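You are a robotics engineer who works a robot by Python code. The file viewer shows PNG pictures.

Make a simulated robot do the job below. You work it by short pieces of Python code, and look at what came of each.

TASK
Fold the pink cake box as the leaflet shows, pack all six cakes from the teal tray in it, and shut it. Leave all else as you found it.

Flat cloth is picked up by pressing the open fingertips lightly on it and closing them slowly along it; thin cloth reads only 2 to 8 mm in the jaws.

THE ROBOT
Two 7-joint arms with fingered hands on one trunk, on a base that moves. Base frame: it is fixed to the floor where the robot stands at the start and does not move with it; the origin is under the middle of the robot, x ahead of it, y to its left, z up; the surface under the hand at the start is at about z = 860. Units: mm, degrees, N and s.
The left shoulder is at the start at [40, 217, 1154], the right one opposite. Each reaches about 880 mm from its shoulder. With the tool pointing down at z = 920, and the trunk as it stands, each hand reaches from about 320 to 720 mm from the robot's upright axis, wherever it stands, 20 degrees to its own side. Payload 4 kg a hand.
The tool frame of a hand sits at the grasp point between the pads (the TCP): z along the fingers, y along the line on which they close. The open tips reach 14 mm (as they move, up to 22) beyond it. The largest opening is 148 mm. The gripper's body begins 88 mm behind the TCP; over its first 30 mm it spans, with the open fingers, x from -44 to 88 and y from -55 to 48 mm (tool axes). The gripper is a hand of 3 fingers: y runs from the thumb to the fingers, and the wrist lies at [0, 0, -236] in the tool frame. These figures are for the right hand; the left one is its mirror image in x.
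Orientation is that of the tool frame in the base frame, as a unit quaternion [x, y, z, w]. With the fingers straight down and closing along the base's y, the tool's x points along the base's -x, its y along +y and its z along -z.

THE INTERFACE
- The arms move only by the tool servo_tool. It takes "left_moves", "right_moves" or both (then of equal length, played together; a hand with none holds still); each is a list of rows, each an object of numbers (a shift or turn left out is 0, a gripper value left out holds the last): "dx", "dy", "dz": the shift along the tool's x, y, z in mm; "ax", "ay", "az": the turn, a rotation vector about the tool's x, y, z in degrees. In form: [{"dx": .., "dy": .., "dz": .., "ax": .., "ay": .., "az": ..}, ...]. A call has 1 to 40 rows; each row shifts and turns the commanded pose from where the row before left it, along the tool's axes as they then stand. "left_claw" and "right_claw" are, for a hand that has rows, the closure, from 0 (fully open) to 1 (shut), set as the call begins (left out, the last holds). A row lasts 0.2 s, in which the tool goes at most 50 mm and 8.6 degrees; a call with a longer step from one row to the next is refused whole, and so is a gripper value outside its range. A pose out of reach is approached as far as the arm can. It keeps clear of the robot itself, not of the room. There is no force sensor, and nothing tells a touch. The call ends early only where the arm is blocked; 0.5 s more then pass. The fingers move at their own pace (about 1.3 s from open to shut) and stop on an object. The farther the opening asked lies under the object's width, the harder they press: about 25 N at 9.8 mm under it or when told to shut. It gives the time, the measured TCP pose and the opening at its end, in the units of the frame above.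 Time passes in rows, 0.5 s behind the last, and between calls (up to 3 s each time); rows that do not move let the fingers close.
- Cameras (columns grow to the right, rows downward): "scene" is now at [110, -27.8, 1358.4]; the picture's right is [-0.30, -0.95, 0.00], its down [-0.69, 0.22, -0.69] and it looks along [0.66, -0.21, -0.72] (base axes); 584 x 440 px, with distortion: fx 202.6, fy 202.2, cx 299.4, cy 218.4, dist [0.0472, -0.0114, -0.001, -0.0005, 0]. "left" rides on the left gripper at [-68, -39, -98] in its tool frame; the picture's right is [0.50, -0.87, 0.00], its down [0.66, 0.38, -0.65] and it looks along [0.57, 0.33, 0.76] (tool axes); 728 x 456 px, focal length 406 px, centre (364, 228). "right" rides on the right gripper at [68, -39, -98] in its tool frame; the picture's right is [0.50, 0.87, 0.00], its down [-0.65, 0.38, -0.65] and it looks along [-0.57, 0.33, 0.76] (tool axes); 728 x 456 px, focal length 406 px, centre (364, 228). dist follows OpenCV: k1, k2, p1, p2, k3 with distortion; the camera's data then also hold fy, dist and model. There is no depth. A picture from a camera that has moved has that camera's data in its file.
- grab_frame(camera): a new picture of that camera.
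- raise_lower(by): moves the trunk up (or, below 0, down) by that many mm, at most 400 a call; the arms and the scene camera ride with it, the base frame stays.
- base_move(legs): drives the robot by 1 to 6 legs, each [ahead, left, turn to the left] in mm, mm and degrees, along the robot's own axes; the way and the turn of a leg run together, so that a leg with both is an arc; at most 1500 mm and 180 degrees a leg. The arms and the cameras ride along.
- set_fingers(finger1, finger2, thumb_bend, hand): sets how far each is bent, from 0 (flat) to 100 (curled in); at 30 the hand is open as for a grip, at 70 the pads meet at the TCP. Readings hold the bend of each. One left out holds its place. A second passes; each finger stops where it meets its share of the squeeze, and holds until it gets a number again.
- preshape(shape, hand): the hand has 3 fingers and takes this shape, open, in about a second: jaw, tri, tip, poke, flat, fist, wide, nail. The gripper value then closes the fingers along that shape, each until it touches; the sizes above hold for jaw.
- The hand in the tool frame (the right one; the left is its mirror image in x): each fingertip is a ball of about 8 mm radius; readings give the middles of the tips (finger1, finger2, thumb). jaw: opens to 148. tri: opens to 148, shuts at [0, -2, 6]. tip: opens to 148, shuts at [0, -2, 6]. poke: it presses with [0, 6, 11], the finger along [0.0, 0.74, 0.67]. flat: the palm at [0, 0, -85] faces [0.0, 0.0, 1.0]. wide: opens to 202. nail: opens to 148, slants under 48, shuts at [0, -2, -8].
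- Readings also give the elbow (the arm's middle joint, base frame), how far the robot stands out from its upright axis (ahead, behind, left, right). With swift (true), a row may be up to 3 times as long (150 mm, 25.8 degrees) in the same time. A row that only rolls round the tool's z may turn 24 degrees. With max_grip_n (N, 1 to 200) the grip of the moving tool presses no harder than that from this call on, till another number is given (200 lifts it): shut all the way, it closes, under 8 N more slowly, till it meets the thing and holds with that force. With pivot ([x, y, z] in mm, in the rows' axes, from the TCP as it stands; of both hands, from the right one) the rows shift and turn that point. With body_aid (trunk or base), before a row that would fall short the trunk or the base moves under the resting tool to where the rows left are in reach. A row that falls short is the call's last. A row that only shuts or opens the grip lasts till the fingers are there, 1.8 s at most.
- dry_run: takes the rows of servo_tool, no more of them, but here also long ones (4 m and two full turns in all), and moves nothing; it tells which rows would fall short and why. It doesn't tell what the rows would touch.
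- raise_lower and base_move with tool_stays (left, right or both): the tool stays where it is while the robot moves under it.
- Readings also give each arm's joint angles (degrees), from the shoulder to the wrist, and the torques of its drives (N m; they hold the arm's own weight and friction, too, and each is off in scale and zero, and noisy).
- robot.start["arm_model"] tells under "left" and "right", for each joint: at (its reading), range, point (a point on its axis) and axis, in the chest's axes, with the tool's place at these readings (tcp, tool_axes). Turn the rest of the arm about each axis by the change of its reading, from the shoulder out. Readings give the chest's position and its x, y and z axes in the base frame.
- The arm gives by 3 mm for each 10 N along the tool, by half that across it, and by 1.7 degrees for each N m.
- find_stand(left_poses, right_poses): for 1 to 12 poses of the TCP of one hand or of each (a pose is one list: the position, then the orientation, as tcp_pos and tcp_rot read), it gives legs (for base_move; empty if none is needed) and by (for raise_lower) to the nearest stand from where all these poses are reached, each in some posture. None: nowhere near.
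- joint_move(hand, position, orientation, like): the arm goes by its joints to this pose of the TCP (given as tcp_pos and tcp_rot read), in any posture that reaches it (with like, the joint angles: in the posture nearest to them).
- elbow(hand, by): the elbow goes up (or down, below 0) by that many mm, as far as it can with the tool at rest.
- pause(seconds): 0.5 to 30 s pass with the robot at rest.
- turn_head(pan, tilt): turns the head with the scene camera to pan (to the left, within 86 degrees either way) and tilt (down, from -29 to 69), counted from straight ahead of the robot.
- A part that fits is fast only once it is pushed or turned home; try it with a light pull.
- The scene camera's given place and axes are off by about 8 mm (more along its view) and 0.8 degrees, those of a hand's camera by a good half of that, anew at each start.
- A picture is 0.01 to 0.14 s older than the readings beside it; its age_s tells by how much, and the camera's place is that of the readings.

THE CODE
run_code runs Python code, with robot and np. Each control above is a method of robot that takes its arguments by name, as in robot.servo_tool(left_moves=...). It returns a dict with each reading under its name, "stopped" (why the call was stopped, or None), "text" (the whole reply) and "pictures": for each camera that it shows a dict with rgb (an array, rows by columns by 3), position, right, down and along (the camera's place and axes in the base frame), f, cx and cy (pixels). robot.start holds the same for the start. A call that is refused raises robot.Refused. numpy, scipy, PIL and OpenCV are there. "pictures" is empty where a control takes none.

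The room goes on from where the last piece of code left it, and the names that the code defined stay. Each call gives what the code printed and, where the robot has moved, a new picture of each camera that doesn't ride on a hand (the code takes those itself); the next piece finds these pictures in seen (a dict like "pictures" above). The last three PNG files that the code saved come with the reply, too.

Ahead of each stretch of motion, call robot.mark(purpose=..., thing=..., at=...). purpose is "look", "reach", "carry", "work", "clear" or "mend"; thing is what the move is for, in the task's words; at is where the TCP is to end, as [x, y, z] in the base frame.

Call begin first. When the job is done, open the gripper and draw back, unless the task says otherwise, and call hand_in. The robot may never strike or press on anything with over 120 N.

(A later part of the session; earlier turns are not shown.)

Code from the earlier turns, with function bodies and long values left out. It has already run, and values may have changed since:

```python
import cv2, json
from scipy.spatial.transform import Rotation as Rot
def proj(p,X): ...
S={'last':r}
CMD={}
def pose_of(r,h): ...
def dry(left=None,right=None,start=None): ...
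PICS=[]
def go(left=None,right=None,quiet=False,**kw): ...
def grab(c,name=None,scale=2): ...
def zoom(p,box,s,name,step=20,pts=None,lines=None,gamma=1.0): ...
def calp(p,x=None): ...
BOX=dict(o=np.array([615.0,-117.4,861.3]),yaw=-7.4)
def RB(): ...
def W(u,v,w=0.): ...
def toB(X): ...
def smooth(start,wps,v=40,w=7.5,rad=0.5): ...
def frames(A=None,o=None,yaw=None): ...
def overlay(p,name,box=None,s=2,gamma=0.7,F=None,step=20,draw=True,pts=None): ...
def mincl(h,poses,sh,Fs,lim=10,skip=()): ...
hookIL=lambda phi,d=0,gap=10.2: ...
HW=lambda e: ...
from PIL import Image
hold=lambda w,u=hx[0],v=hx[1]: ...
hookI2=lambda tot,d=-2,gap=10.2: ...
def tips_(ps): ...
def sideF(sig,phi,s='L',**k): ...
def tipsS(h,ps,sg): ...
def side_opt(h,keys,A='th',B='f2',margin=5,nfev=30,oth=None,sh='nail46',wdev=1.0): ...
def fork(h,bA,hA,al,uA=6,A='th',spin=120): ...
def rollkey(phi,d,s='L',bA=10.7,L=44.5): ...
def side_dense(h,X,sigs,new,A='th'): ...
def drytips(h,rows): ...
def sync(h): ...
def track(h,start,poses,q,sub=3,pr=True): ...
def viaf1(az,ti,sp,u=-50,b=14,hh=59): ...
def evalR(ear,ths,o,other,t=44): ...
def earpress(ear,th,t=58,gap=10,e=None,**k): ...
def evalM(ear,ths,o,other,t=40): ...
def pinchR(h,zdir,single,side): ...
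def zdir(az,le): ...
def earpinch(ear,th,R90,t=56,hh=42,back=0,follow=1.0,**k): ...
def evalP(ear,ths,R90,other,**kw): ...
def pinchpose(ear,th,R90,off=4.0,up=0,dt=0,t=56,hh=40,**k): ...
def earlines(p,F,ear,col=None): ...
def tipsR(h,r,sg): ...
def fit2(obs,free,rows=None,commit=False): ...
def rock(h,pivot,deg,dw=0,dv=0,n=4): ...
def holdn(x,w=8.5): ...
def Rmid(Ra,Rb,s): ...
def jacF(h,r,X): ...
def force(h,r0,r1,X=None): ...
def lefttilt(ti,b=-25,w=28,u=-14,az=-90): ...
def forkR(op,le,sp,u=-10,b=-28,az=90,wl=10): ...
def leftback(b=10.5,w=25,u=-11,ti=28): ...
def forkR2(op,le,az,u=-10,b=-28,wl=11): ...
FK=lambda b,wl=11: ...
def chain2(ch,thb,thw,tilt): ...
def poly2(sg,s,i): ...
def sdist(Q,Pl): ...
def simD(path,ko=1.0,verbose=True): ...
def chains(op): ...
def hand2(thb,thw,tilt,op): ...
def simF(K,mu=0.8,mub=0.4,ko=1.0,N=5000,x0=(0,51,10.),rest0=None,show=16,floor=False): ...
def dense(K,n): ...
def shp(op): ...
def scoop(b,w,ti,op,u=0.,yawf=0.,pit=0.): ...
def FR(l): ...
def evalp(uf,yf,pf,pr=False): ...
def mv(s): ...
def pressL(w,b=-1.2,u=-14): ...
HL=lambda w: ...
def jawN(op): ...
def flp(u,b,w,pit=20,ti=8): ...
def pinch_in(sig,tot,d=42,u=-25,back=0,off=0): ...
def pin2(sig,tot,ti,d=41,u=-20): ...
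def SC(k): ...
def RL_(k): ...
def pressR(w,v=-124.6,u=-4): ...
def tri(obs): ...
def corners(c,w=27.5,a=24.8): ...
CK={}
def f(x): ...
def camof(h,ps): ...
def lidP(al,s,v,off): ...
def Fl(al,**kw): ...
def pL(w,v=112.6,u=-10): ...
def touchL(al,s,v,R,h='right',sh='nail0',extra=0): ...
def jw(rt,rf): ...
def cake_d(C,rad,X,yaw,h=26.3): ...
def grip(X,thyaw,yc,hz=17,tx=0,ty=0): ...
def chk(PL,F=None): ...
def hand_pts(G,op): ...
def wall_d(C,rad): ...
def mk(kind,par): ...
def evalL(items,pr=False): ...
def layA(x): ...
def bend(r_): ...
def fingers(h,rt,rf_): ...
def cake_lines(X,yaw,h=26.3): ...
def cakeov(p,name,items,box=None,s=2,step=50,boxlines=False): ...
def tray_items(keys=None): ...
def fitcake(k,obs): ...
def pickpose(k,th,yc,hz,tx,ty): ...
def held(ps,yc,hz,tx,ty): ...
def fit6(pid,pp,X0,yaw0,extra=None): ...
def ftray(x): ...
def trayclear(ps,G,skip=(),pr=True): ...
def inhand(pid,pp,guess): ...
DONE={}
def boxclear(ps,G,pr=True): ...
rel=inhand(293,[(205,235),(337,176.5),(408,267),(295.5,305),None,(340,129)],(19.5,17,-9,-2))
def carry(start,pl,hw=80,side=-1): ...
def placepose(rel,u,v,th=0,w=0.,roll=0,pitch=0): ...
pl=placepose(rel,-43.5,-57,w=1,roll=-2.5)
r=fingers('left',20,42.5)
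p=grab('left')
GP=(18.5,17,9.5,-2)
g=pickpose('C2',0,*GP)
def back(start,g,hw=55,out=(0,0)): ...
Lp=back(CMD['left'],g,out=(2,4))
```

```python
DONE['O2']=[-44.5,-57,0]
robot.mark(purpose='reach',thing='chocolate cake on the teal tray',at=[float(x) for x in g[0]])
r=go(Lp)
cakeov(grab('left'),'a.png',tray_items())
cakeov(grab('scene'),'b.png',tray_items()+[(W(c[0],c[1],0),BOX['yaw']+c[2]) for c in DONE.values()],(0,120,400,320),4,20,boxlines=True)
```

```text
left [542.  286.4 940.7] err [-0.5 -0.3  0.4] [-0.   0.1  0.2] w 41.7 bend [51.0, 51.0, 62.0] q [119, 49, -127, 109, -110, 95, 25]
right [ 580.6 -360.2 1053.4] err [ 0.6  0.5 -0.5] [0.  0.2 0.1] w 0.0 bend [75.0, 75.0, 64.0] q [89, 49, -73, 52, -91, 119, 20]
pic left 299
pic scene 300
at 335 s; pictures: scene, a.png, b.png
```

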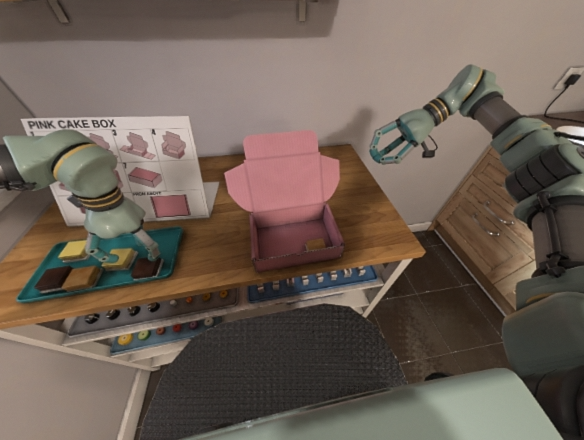

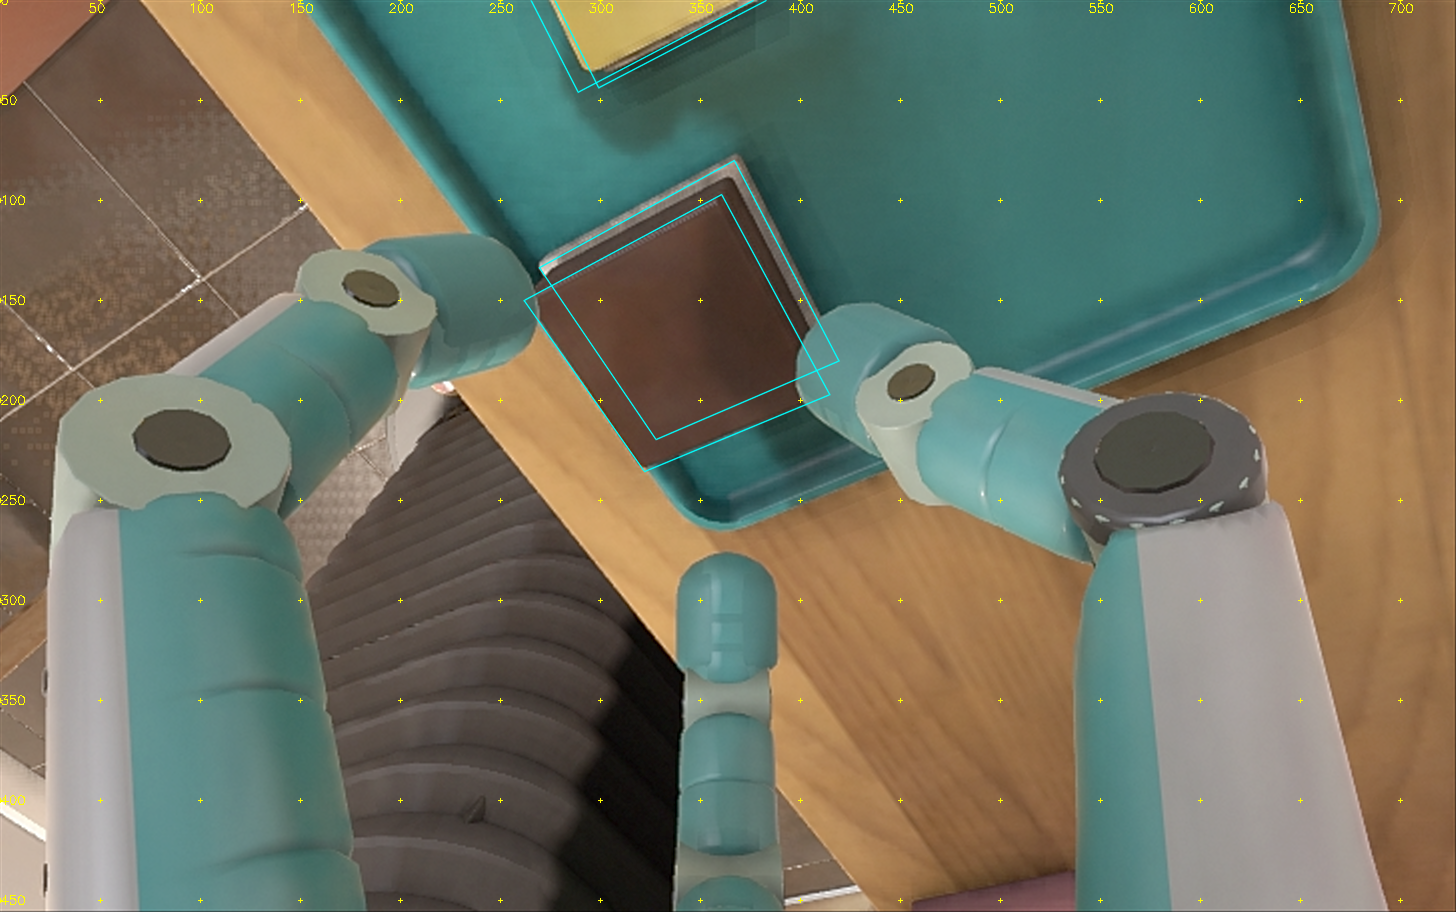

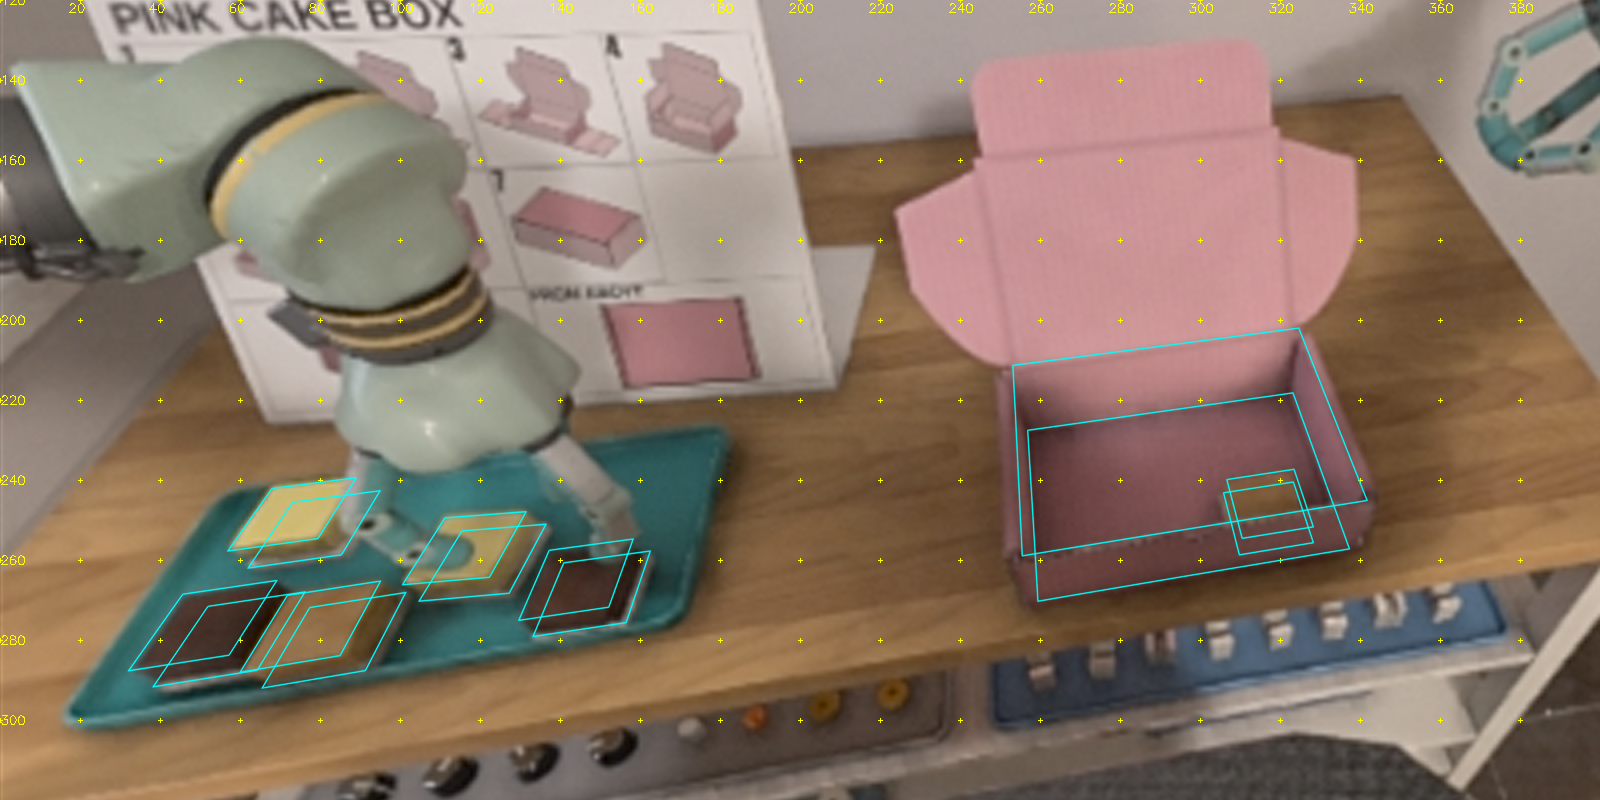

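```python
def down(g,n0=22):
    return go(smooth(CMD['left'],[(g[0]+[0,0,n0],g[1],18),(g[0],g[1],9)]))
r=down(g)
r=fingers('left',11.5,33); print(r['left_fingertips'])
cakeov(grab('left'),'a.png',tray_items(),(130,60,530,360),4,20)
```

```text
left [542.2 286.  884.4] err [-0.3 -0.7 -0.9] [-0.   0.1  0.2] w 41.7 bend [51.0, 51.0, 62.0] q [111, 48, -127, 109, -113, 89, 30]
right [ 580.6 -360.2 1053.4] err [ 0.6  0.5 -0.5] [0.  0.2 0.1] w 0.0 bend [75.0, 75.0, 64.0] q [89, 49, -73, 52, -91, 119, 20]
bend [55.0, 53.0, 68.0] r [36.6 39.7 12.5] z [6.  5.8 5.8] None
[[-31.2, 19.2, 6.0], [35.1, 18.5, 5.8], [-0.4, -12.5, 5.8]]
pic left 301
at 338 s; pictures: scene, a.png
```

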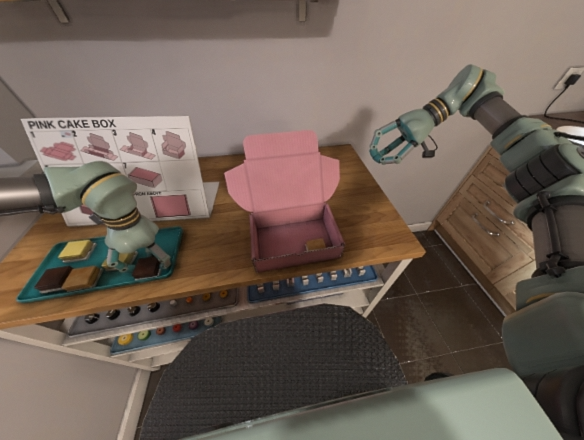

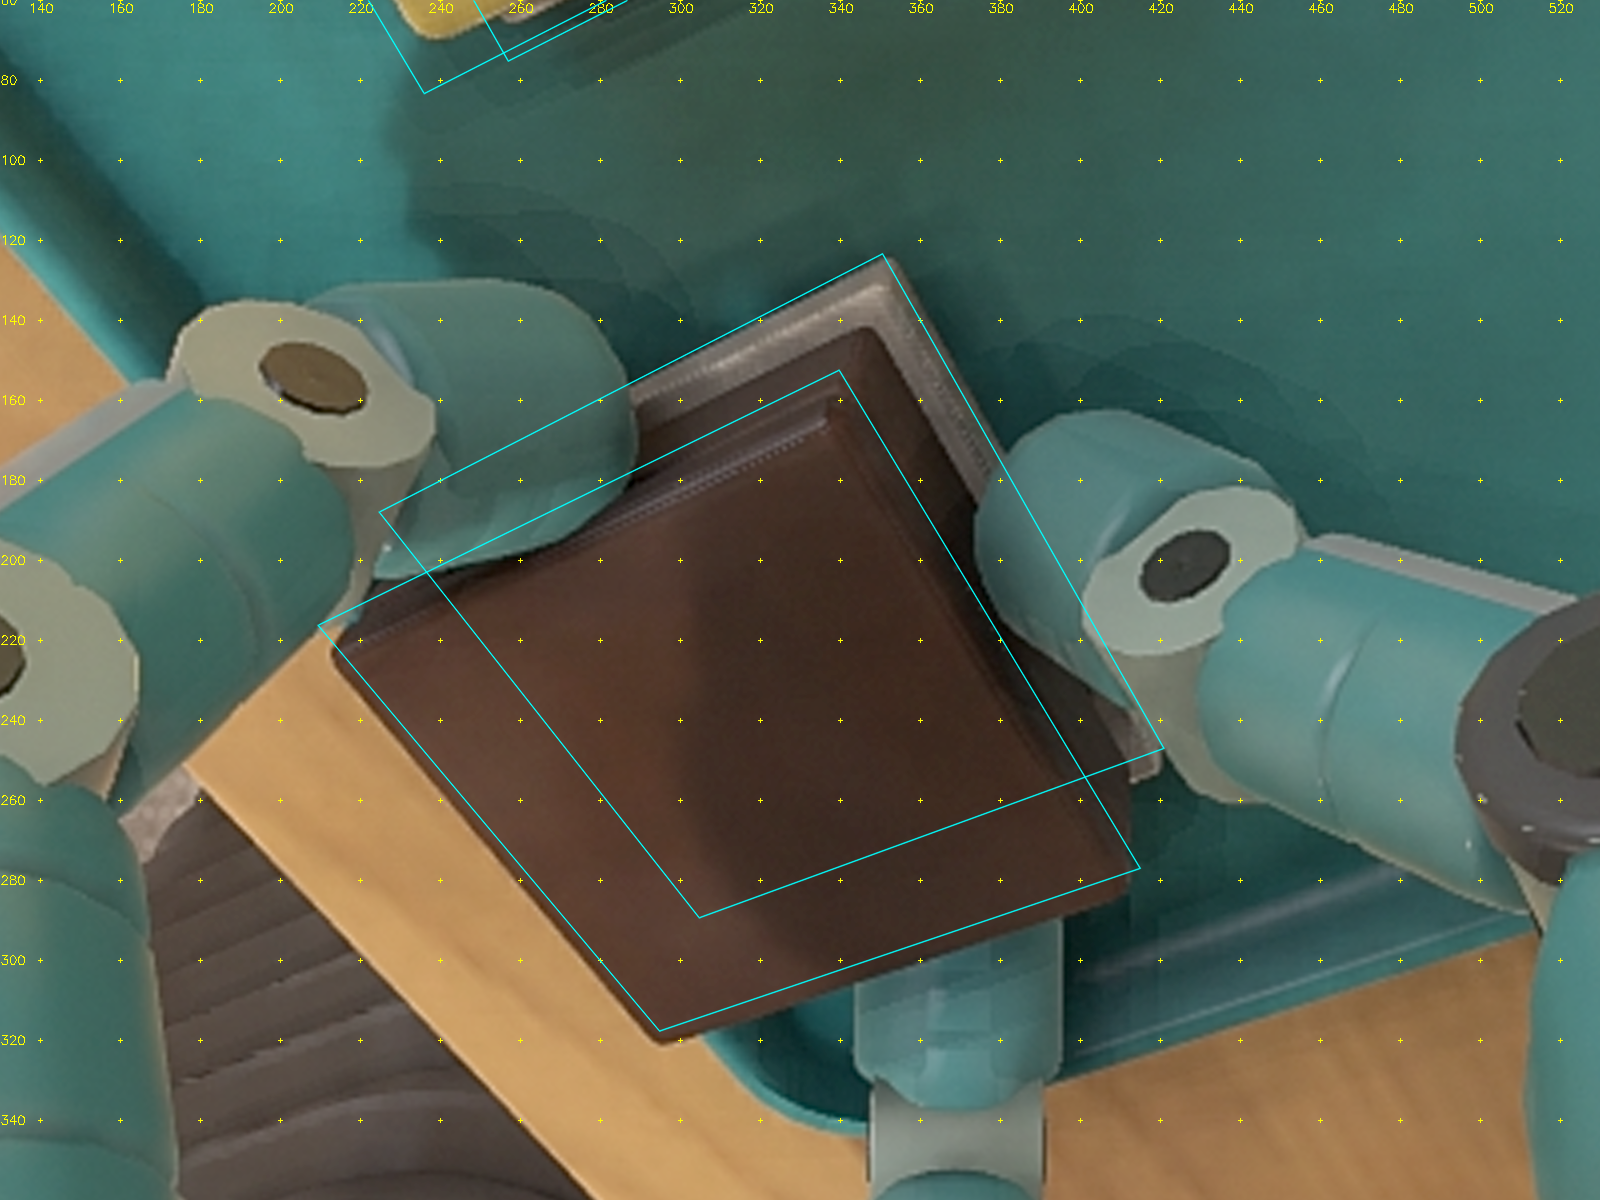

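```python
rel=inhand(301,[(212.5,222),(338,163),(413,283),(295,322),None,(350,130.5),(420,252)],GP)
pl=placepose(rel,-44,57,w=0.3,roll=1); print(boxclear(pl,(20,42.5)))
def carry(start,pl,hw=76,top=98):
    zt=pl[0][2]; hov=(pl[0]+[0,0,hw],pl[1]); d=hov[0]-start[0]; d[2]=0; L=np.linalg.norm(d); d/=L
    Rm=lambda s:start[1]*Rot.from_rotvec((start[1].inv()*pl[1]).as_rotvec()*s); xy=start[0]*[1,1,0]
    wp=[(start[0]+[0,0,10],start[1],8),(start[0]+[0,0,38]+d*4,start[1],20),(xy+d*40+[0,0,zt+76],Rm(0.1),30),(xy+d*min(125,L*0.4)+[0,0,zt+top],Rm(0.4),40),(hov[0]-d*35+[0,0,top-hw],Rm(0.95),42),hov+(24,)]
    return smooth(start,wp,w=8)
Lp=carry(CMD['left'],pl); print(len(Lp),mincl('left',Lp,jw(12,38),frames(),lim=15)); dry(Lp)
robot.mark(purpose='carry',thing='chocolate cake into the pink box',at=[float(x) for x in pl[0]])
r=go(Lp); print(r['left_fingertips'])
def heldov(p,rel,name,box=None,s=2,step=50):
    ps=pose_of(p['r'],'left'); Rc=ps[1]*rel[1].inv(); Xc=ps[0]-Rc.apply(rel[0])
    im=cakeov(p,None,[(W(c[0],c[1],0),BOX['yaw']+c[2]) for c in DONE.values()],box,s,step,boxlines=True); b=box or (0,0)
    for L_ in cake_lines(np.zeros(3),0): cv2.polylines(im,[((proj(calp(p),Xc+Rc.apply(L_))[0]-b[:2])*s).astype(np.int32)],False,(0,255,0),1,cv2.LINE_AA)
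    Image.fromarray(im).save(name)
heldov(grab('left'),rel,'a.png')
```

```text
[-1.5 -1.   1.  -0.1 -0.7 -0. ] [-0.6  0.7  0.3 -0.7 -0.4 -0.2  0.3 -0.9  0.1  0.5  0.4  0.6]
tips in cake frame [[0.7, 31.9, 21.2], [1.3, -33.5, 10.4], [32.3, 1.7, 14.7]]
{'uw': (20.4, 'f20'), 'vw': (2.5, 'f10'), 'floor': 1.4}
14 {'table:th0': 14.1, 'table:f20': 9.7}
every row is in reach
left fingertips at the last pose, as now bent (base frame): [[465.0, -8.0, 960.0], [458.0, -73.0, 948.0], [492.0, -42.0, 953.0]]
left [479.7 -41.6 957.7] err [-0.5  0.3 -1.4] [ 0.1 -0.2 -0.2] w 26.9 bend [55.0, 54.0, 68.0] q [109, 4, -108, 94, -101, 101, 54]
right [ 580.6 -361.7 1053.1] err [ 0.6 -1.  -0.8] [0.  0.2 0.1] w 0.0 bend [75.0, 75.0, 64.0] q [89, 49, -73, 53, -91, 119, 20]
[[-29.6, 18.0, 6.2], [34.1, 17.4, 5.1], [0.4, -11.0, 6.2]]
pic left 302
at 342 s; pictures: scene, a.png
```

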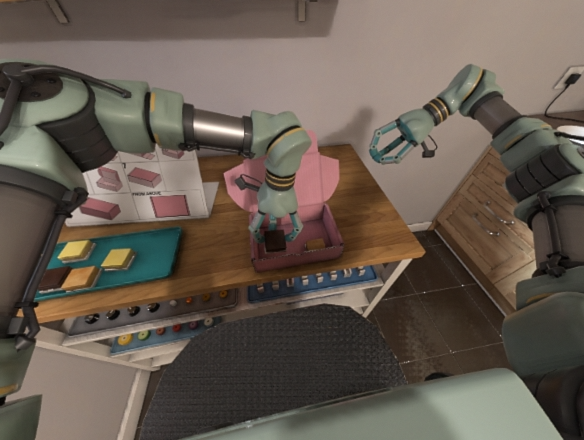

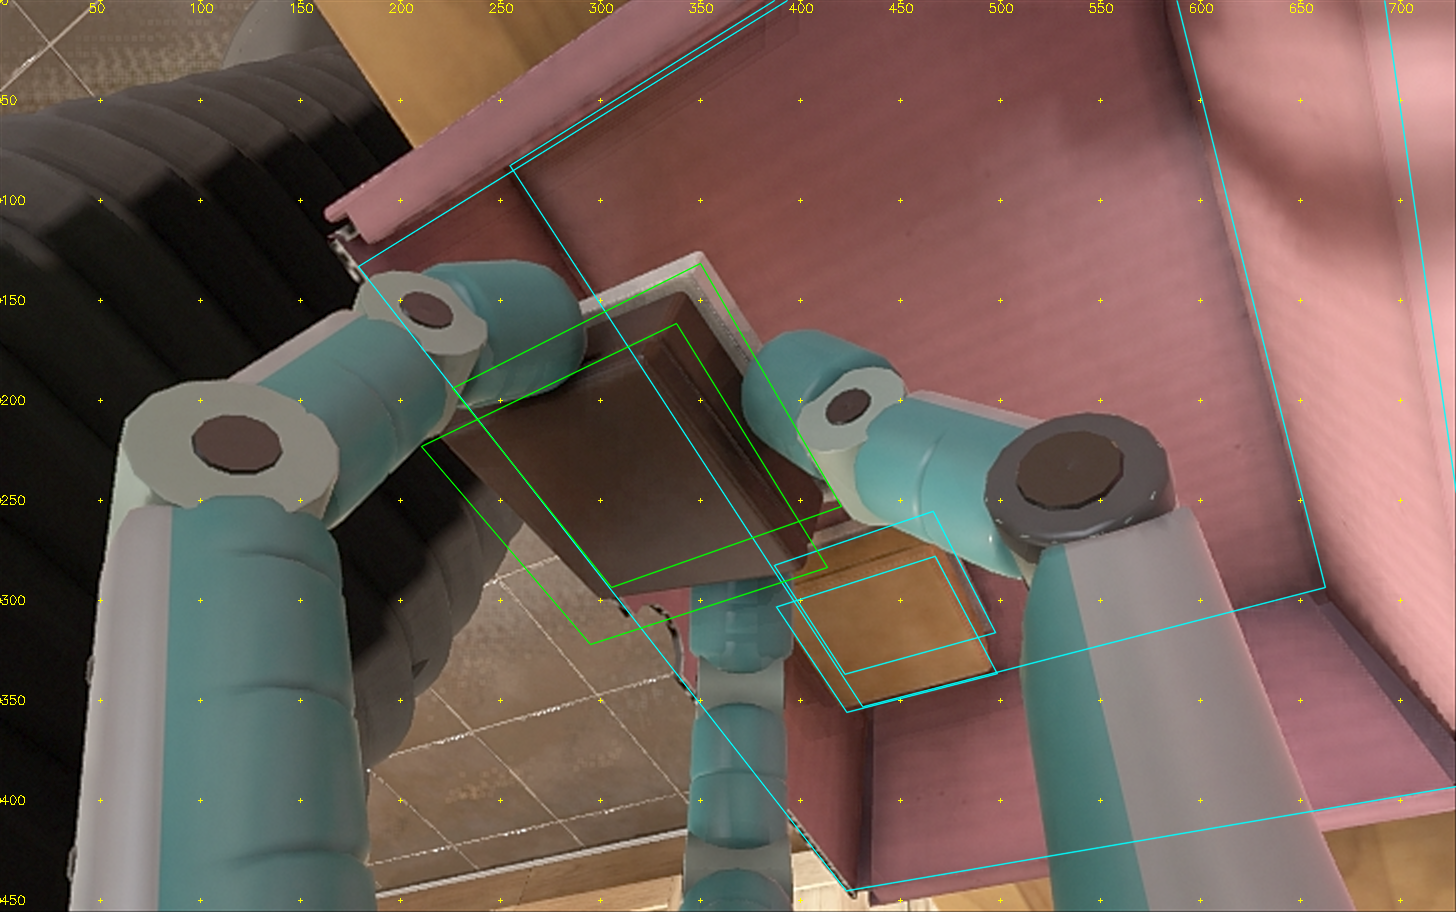

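```python
zoom(PICS[302],(190,100,450,330),6,'a.png',gamma=0.6)
ps=pose_of(r,'left'); Rc=ps[1]*rel[1].inv(); Xc=ps[0]-Rc.apply(rel[0])
x,P_=fit6(302,[(218,217),(322,177),(401,284),(303,300),None,(348,133)],Xc,BOX['yaw']); print(toB(P_).round(1))
```

```text
[ -0.5   0.1  -5.3   6.2 -14.3   0.8] [ 0.7 -2.   1.  -0.5  2.9  0.5 -1.5 -0.1 -3.2  1.9]
[[-72.9  80.5  91.8]
 [-25.   80.5 104. ]
 [-23.7  31.4  98.8]
 [-71.6  31.4  86.6]
 [-70.3  84.4  73.9]
 [-18.7  84.4  87. ]
 [-17.3  31.5  81.5]
 [-68.9  31.5  68.3]]
at 342 s; pictures: a.png
```

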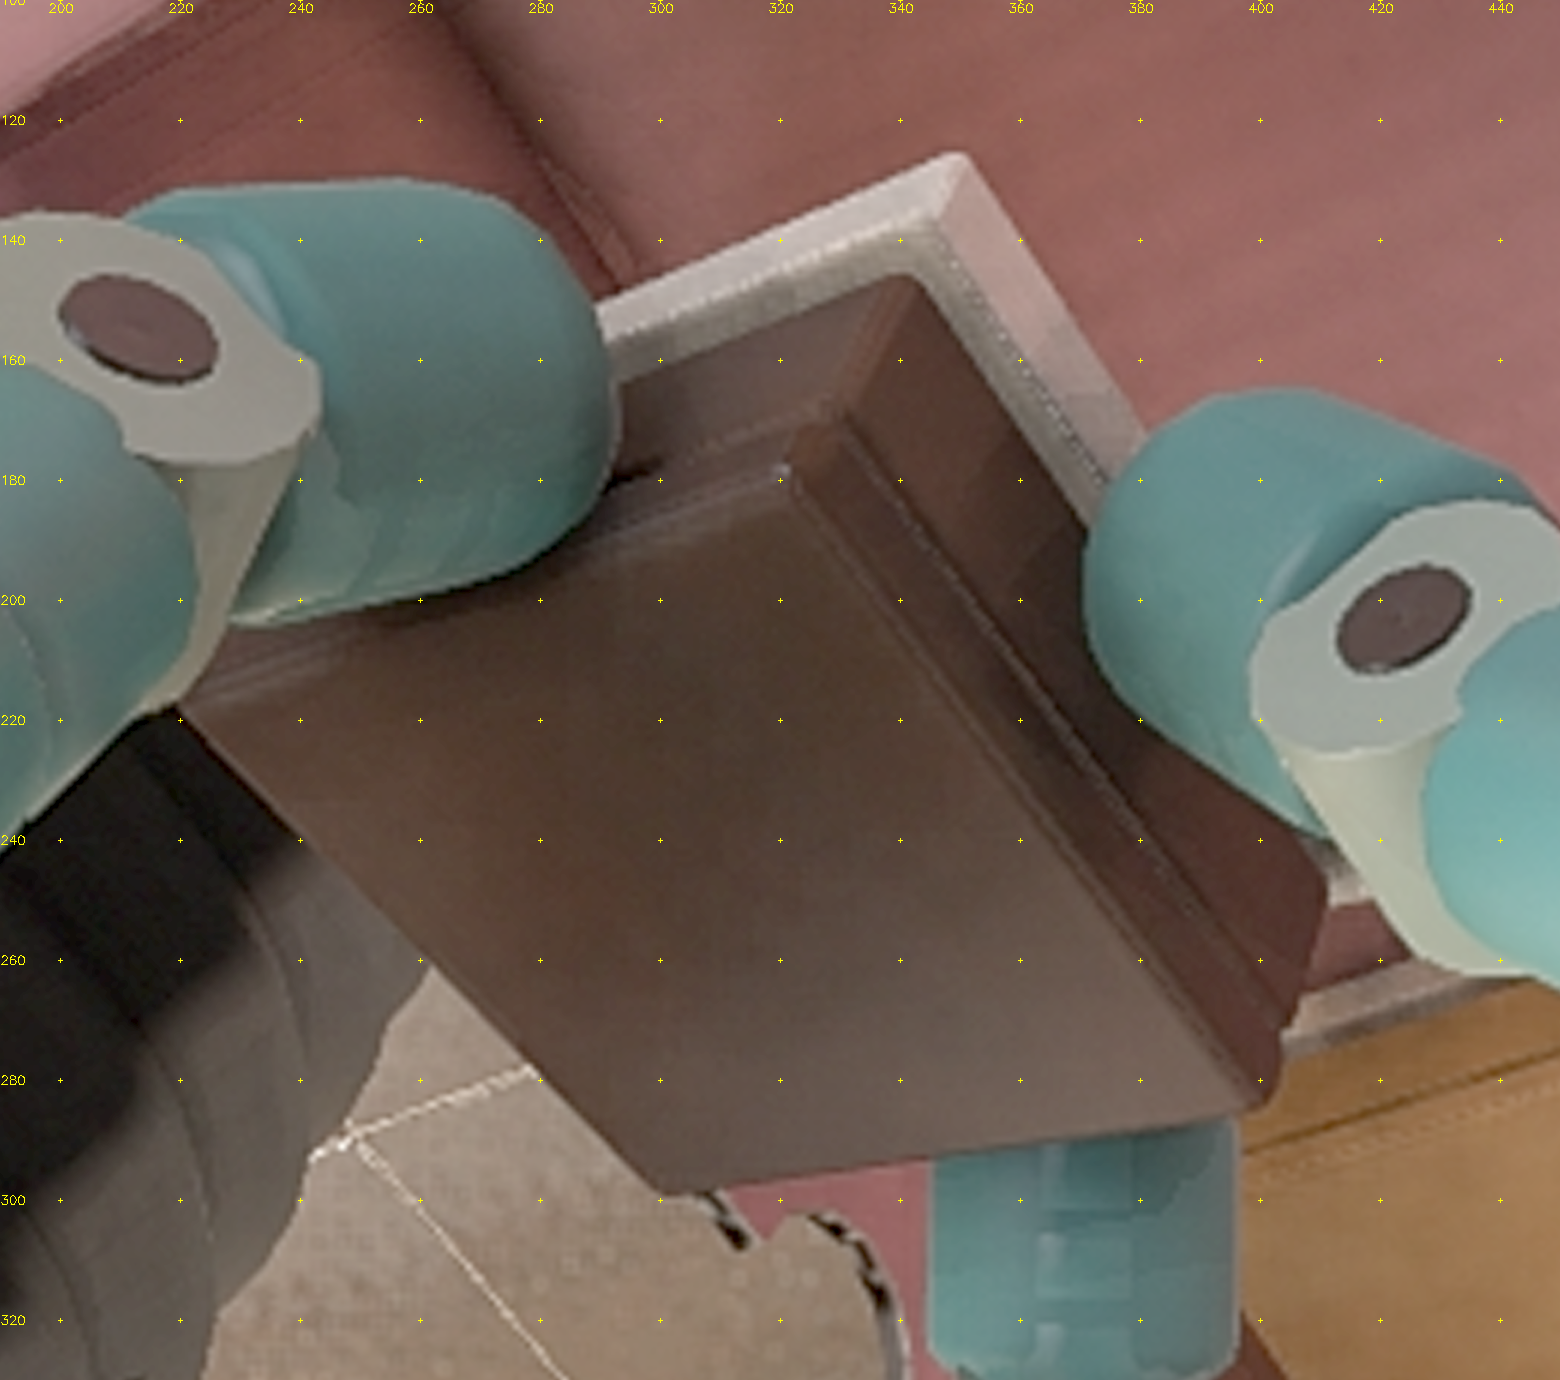

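```python
tg=(pl[0]+[0,0,3],pl[1])
r=go(smooth(CMD['left'],[(tg[0]+[0,0,22],tg[1],20),(tg[0],tg[1],7)])); print(r['left_fingertips'])
p=grab('left'); heldov(p,rel,'a.png',(130,60,530,360),4,20)
```

```text
left [480.1 -42.1 886.7] err [-0.1 -0.2  0.6] [ 0.1 -0.2 -0.2] w 27.0 bend [55.0, 54.0, 68.0] q [102, 3, -112, 94, -106, 95, 58]
right [ 580.5 -361.7 1053.1] err [ 0.5 -1.  -0.8] [ 0.2 -0.   0. ] w 0.0 bend [75.0, 75.0, 64.0] q [89, 50, -73, 53, -91, 119, 20]
[[-31.2, 18.0, 5.9], [34.1, 17.4, 5.1], [0.4, -11.0, 6.2]]
pic left 303
at 344 s; pictures: scene, a.png
```

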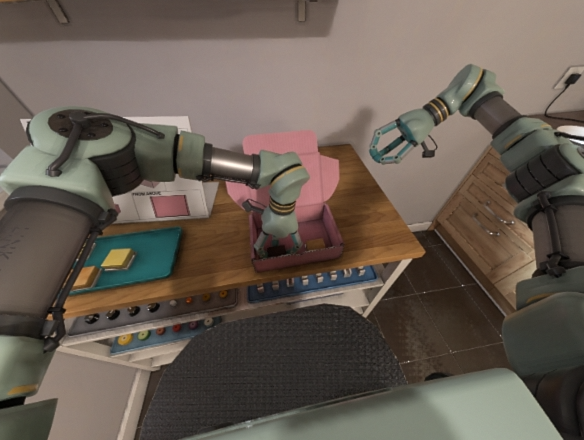

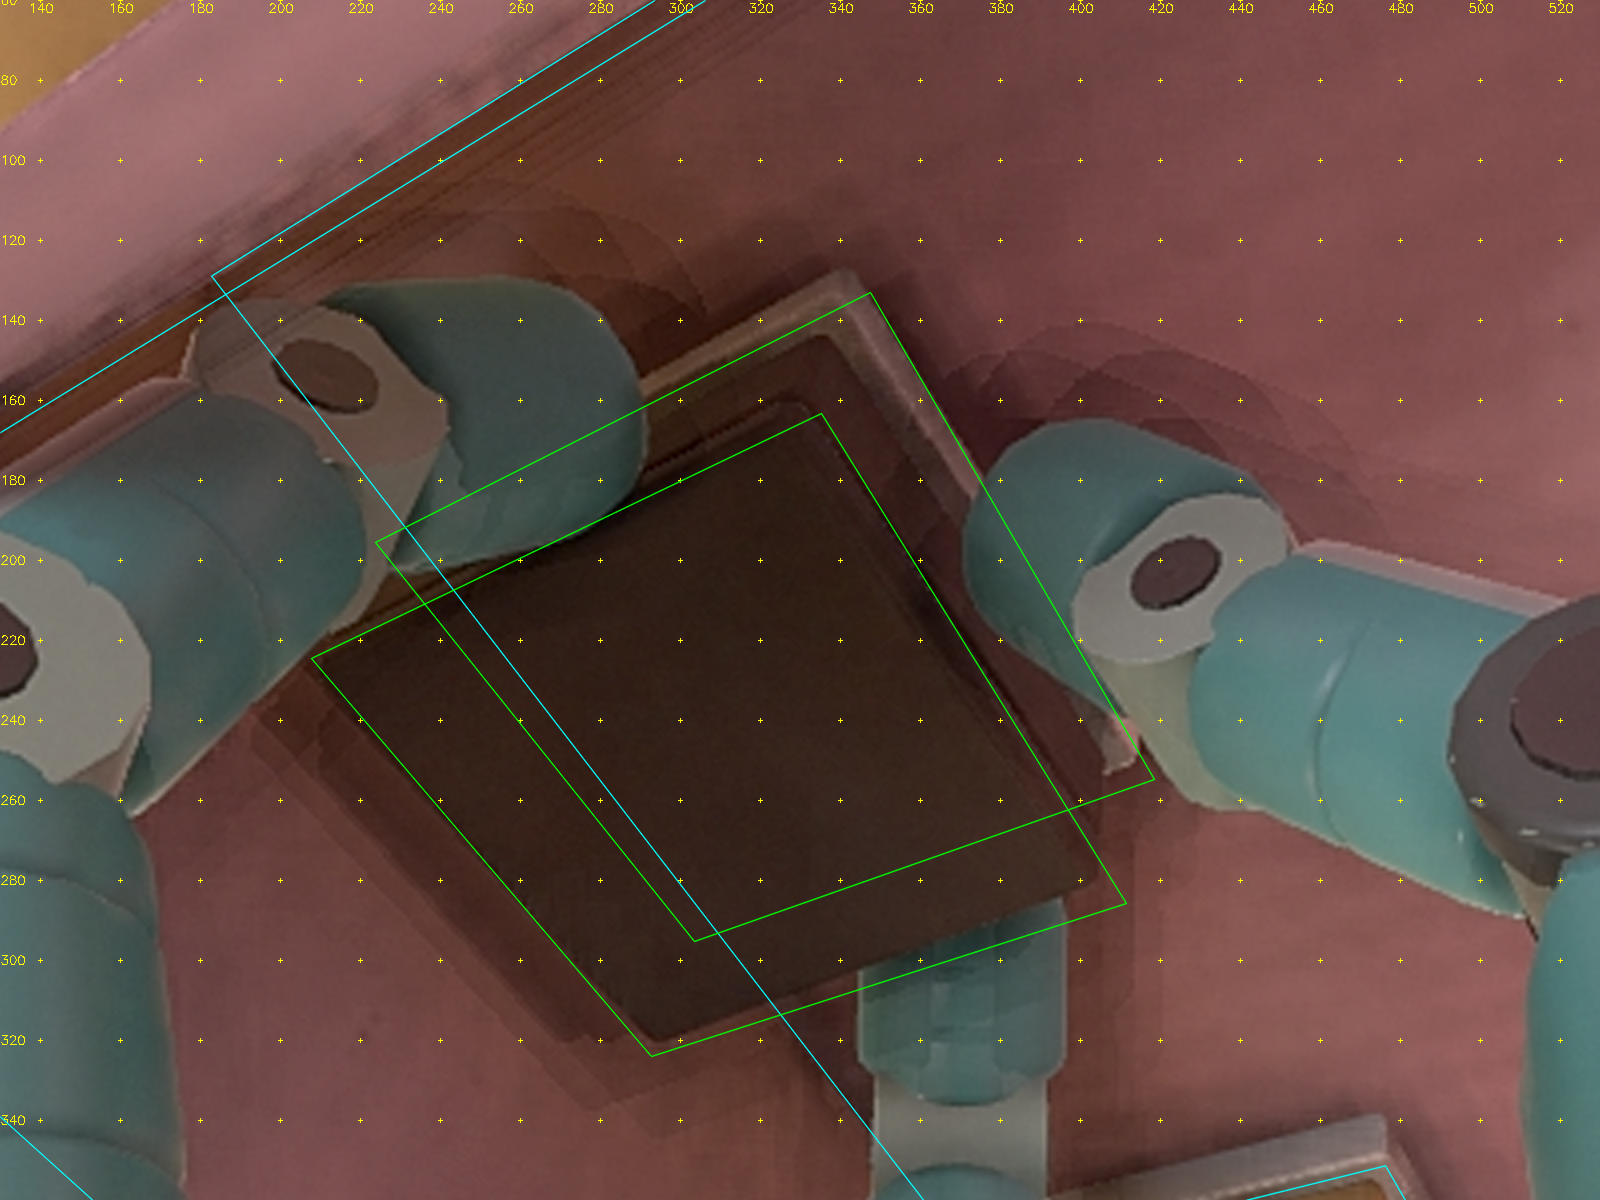

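```python
robot.mark(purpose='clear',thing='chocolate cake: let go in the box',at=[float(x) for x in pl[0]+[0,0,80]])
r=fingers('left',21,43)
p=grab('left'); DONE['C2']=[-45.5,57.5,0]; CK.pop('C2'); cakeov(p,'b.png',[(W(c[0],c[1],0),BOX['yaw']+c[2]) for c in DONE.values()],boxlines=True)
CK['Y2']=CK['Y2']+[-0.5,3,0]
GP=(17,17,0,0); g=pickpose('Y2',-90,*GP); print(trayclear(g,(21,43)))
Lp=back(CMD['left'],g,out=(2,-4)); print(len(Lp))
print(mincl('left',Lp[2:],jw(21,43),frames(),lim=12,skip=('oL','oR','eFL','eFR','eBL','eBR'))); dry(Lp)
print(track('left',CMD['left'],Lp,S['last']['left_joint angles'],pr=False)[-1][0].round())
```

```text
bend [51.0, 51.0, 63.0] r [43.4 43.8 19.3] z [6.5 5.9 6.1] None
pic left 304
{'Y2': (3.9, 'f20'), 'rim': (23.5, 'f20'), 'floor': 8.7}
18
{'sL:f10': 4.9, 'sL:f11': 10.1, 'iL:f10': 4.5, 'iL:f11': 10.2}
every row is in reach
left fingertips at the last pose, as now bent (base frame): [[610.0, 362.0, 935.0], [535.0, 377.0, 935.0], [564.0, 329.0, 935.0]]
[ 121.   58. -130.   99. -102.   88.  -87.]
at 345 s; pictures: scene, b.png
```

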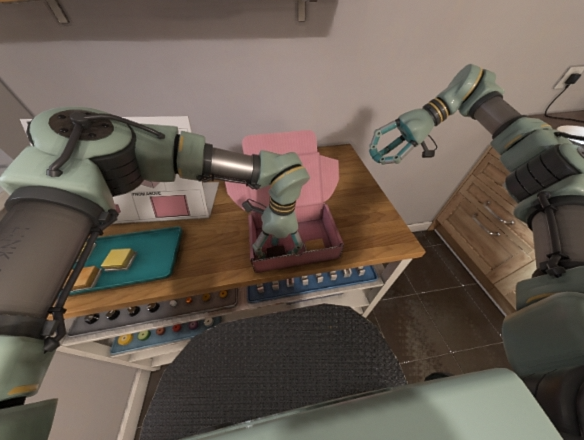

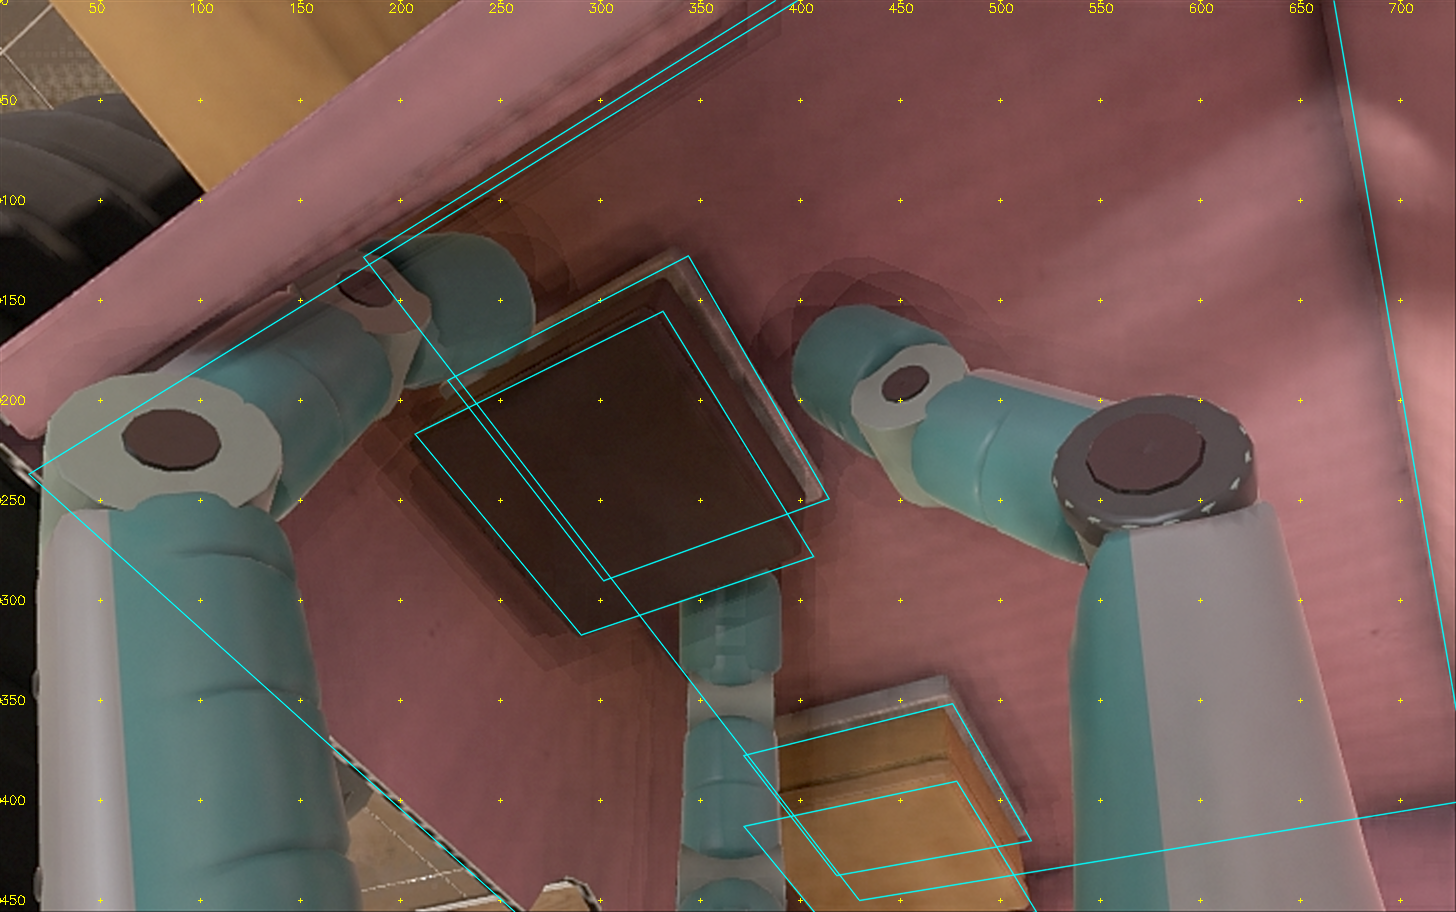

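```python
DONE['C2']=[-46.5,57.5,0]
def back(start,g,hw=55,out=(0,0),up=80):
    hov=(g[0]+[0,0,hw],g[1]); Rm=lambda s:start[1]*Rot.from_rotvec((start[1].inv()*g[1]).as_rotvec()*s)
    d=hov[0]-start[0]; d[2]=0; L=np.linalg.norm(d); d/=L; z0=start[0][2]
    o=RB().apply([out[0],out[1],0])
    a=(start[0]+[0,0,25]+o*0.3,start[1],13); b=(start[0]+[0,0,up]+o+d*6,Rm(0.02),28); c=(start[0]+d*70+[0,0,96],Rm(0.2),36)
    e=(np.r_[(hov[0]-d*70)[:2],z0+85],Rm(0.9),44)
    return smooth(start,[a,b,c,e,hov+(28,)],w=8)
Lp=back(CMD['left'],g,out=(2,-4)); print(len(Lp),mincl('left',Lp[2:],jw(21,43),frames(),lim=12,skip=('oL','oR','eFL','eFR','eBL','eBR')))
robot.mark(purpose='reach',thing='yellow cake on the teal tray',at=[float(x) for x in g[0]])
r=go(Lp)
cakeov(grab('left'),'a.png',tray_items())
```

```text
19 {'sL:f10': 6.5, 'sL:f11': 10.1, 'iL:f10': 6.2, 'iL:f11': 10.1}
left [568.5 349.  942.8] err [1.1 0.8 1.8] [-0.2  0.1  0.3] w 41.4 bend [51.0, 51.0, 63.0] q [117, 60, -124, 100, -106, 93, -87]
right [ 579.7 -360.7 1053.9] err [-0.3 -0.  -0. ] [ 0.   0.2 -0. ] w 0.0 bend [75.0, 75.0, 64.0] q [89, 49, -73, 52, -91, 119, 20]
pic left 305
at 350 s; pictures: scene, a.png
```

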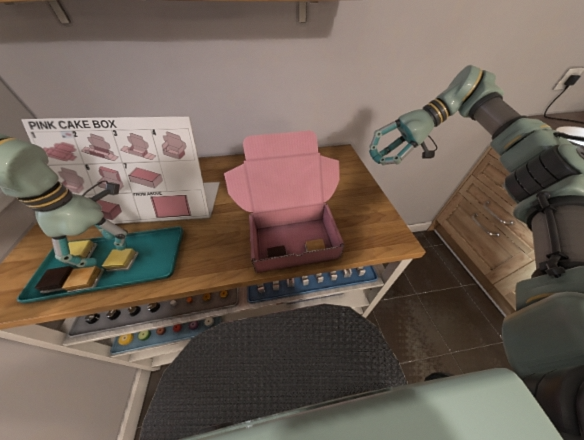

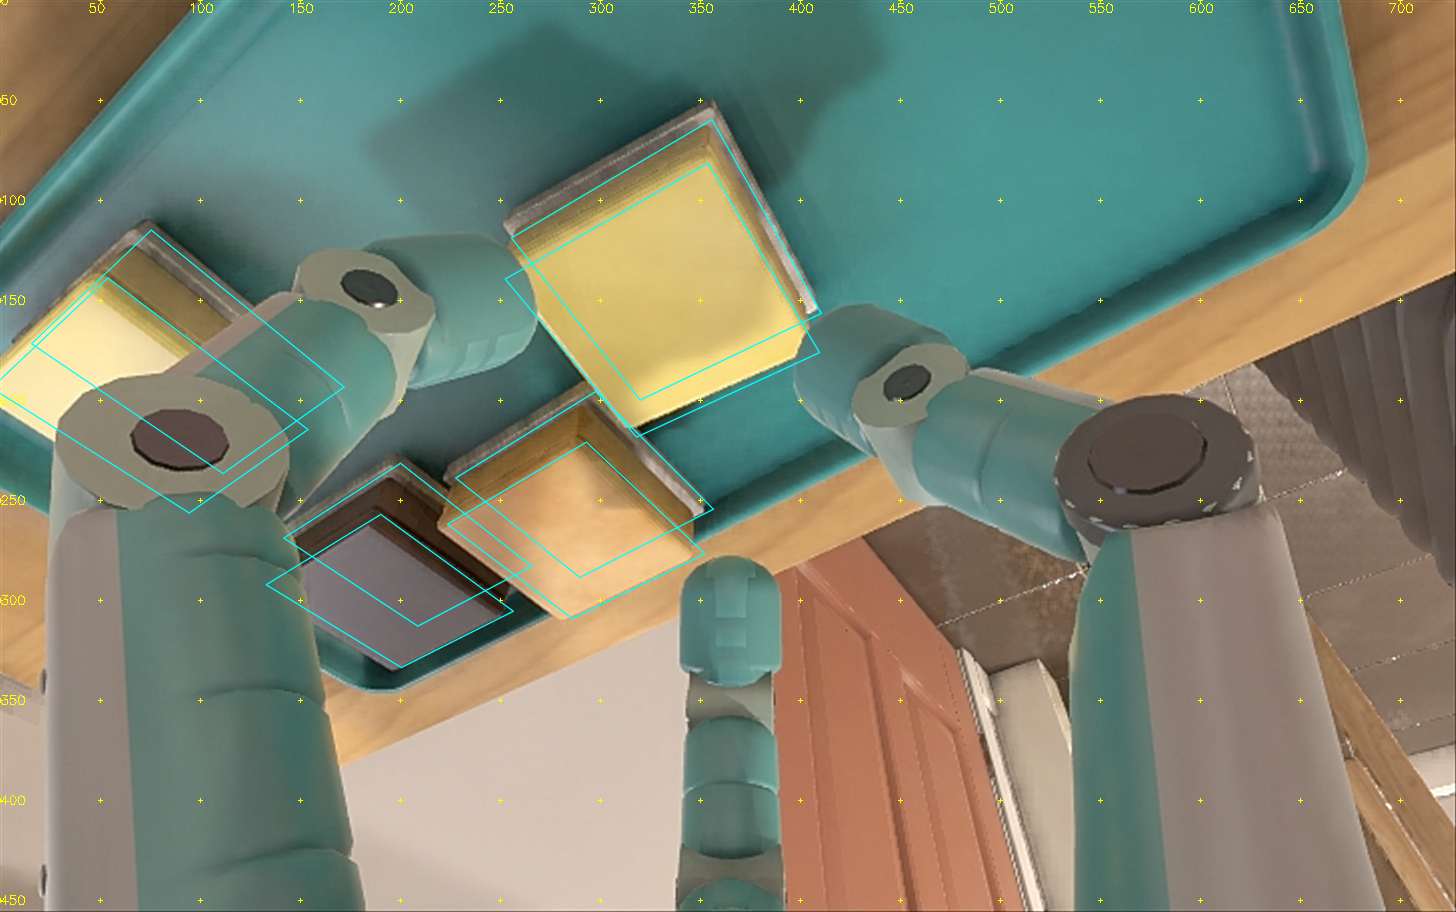

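```python
CK['Y2']=CK['Y2']+[0.9,0,0]; g=pickpose('Y2',-90,*GP)
r=down(g)
r=fingers('left',13,33); print(r['left_fingertips'])
cakeov(grab('left'),'a.png',tray_items(),(130,60,530,360),4,20)
```

```text
left [567.7 348.1 885.5] err [-0.6  0.1 -0.5] [-0.2  0.1  0.3] w 41.4 bend [51.0, 51.0, 63.0] q [109, 60, -123, 100, -108, 86, -83]
right [ 579.6 -360.8 1053.9] err [-0.4 -0.1 -0. ] [ 0.   0.2 -0. ] w 0.0 bend [75.0, 75.0, 64.0] q [89, 49, -73, 52, -91, 119, 20]
bend [54.0, 55.0, 68.0] r [36.7 35.5 13.5] z [6.4 5.7 6.7] None
[[-32.2, 17.6, 6.4], [30.8, 17.7, 5.7], [0.3, -13.5, 6.7]]
pic left 306
at 354 s; pictures: scene, a.png
```

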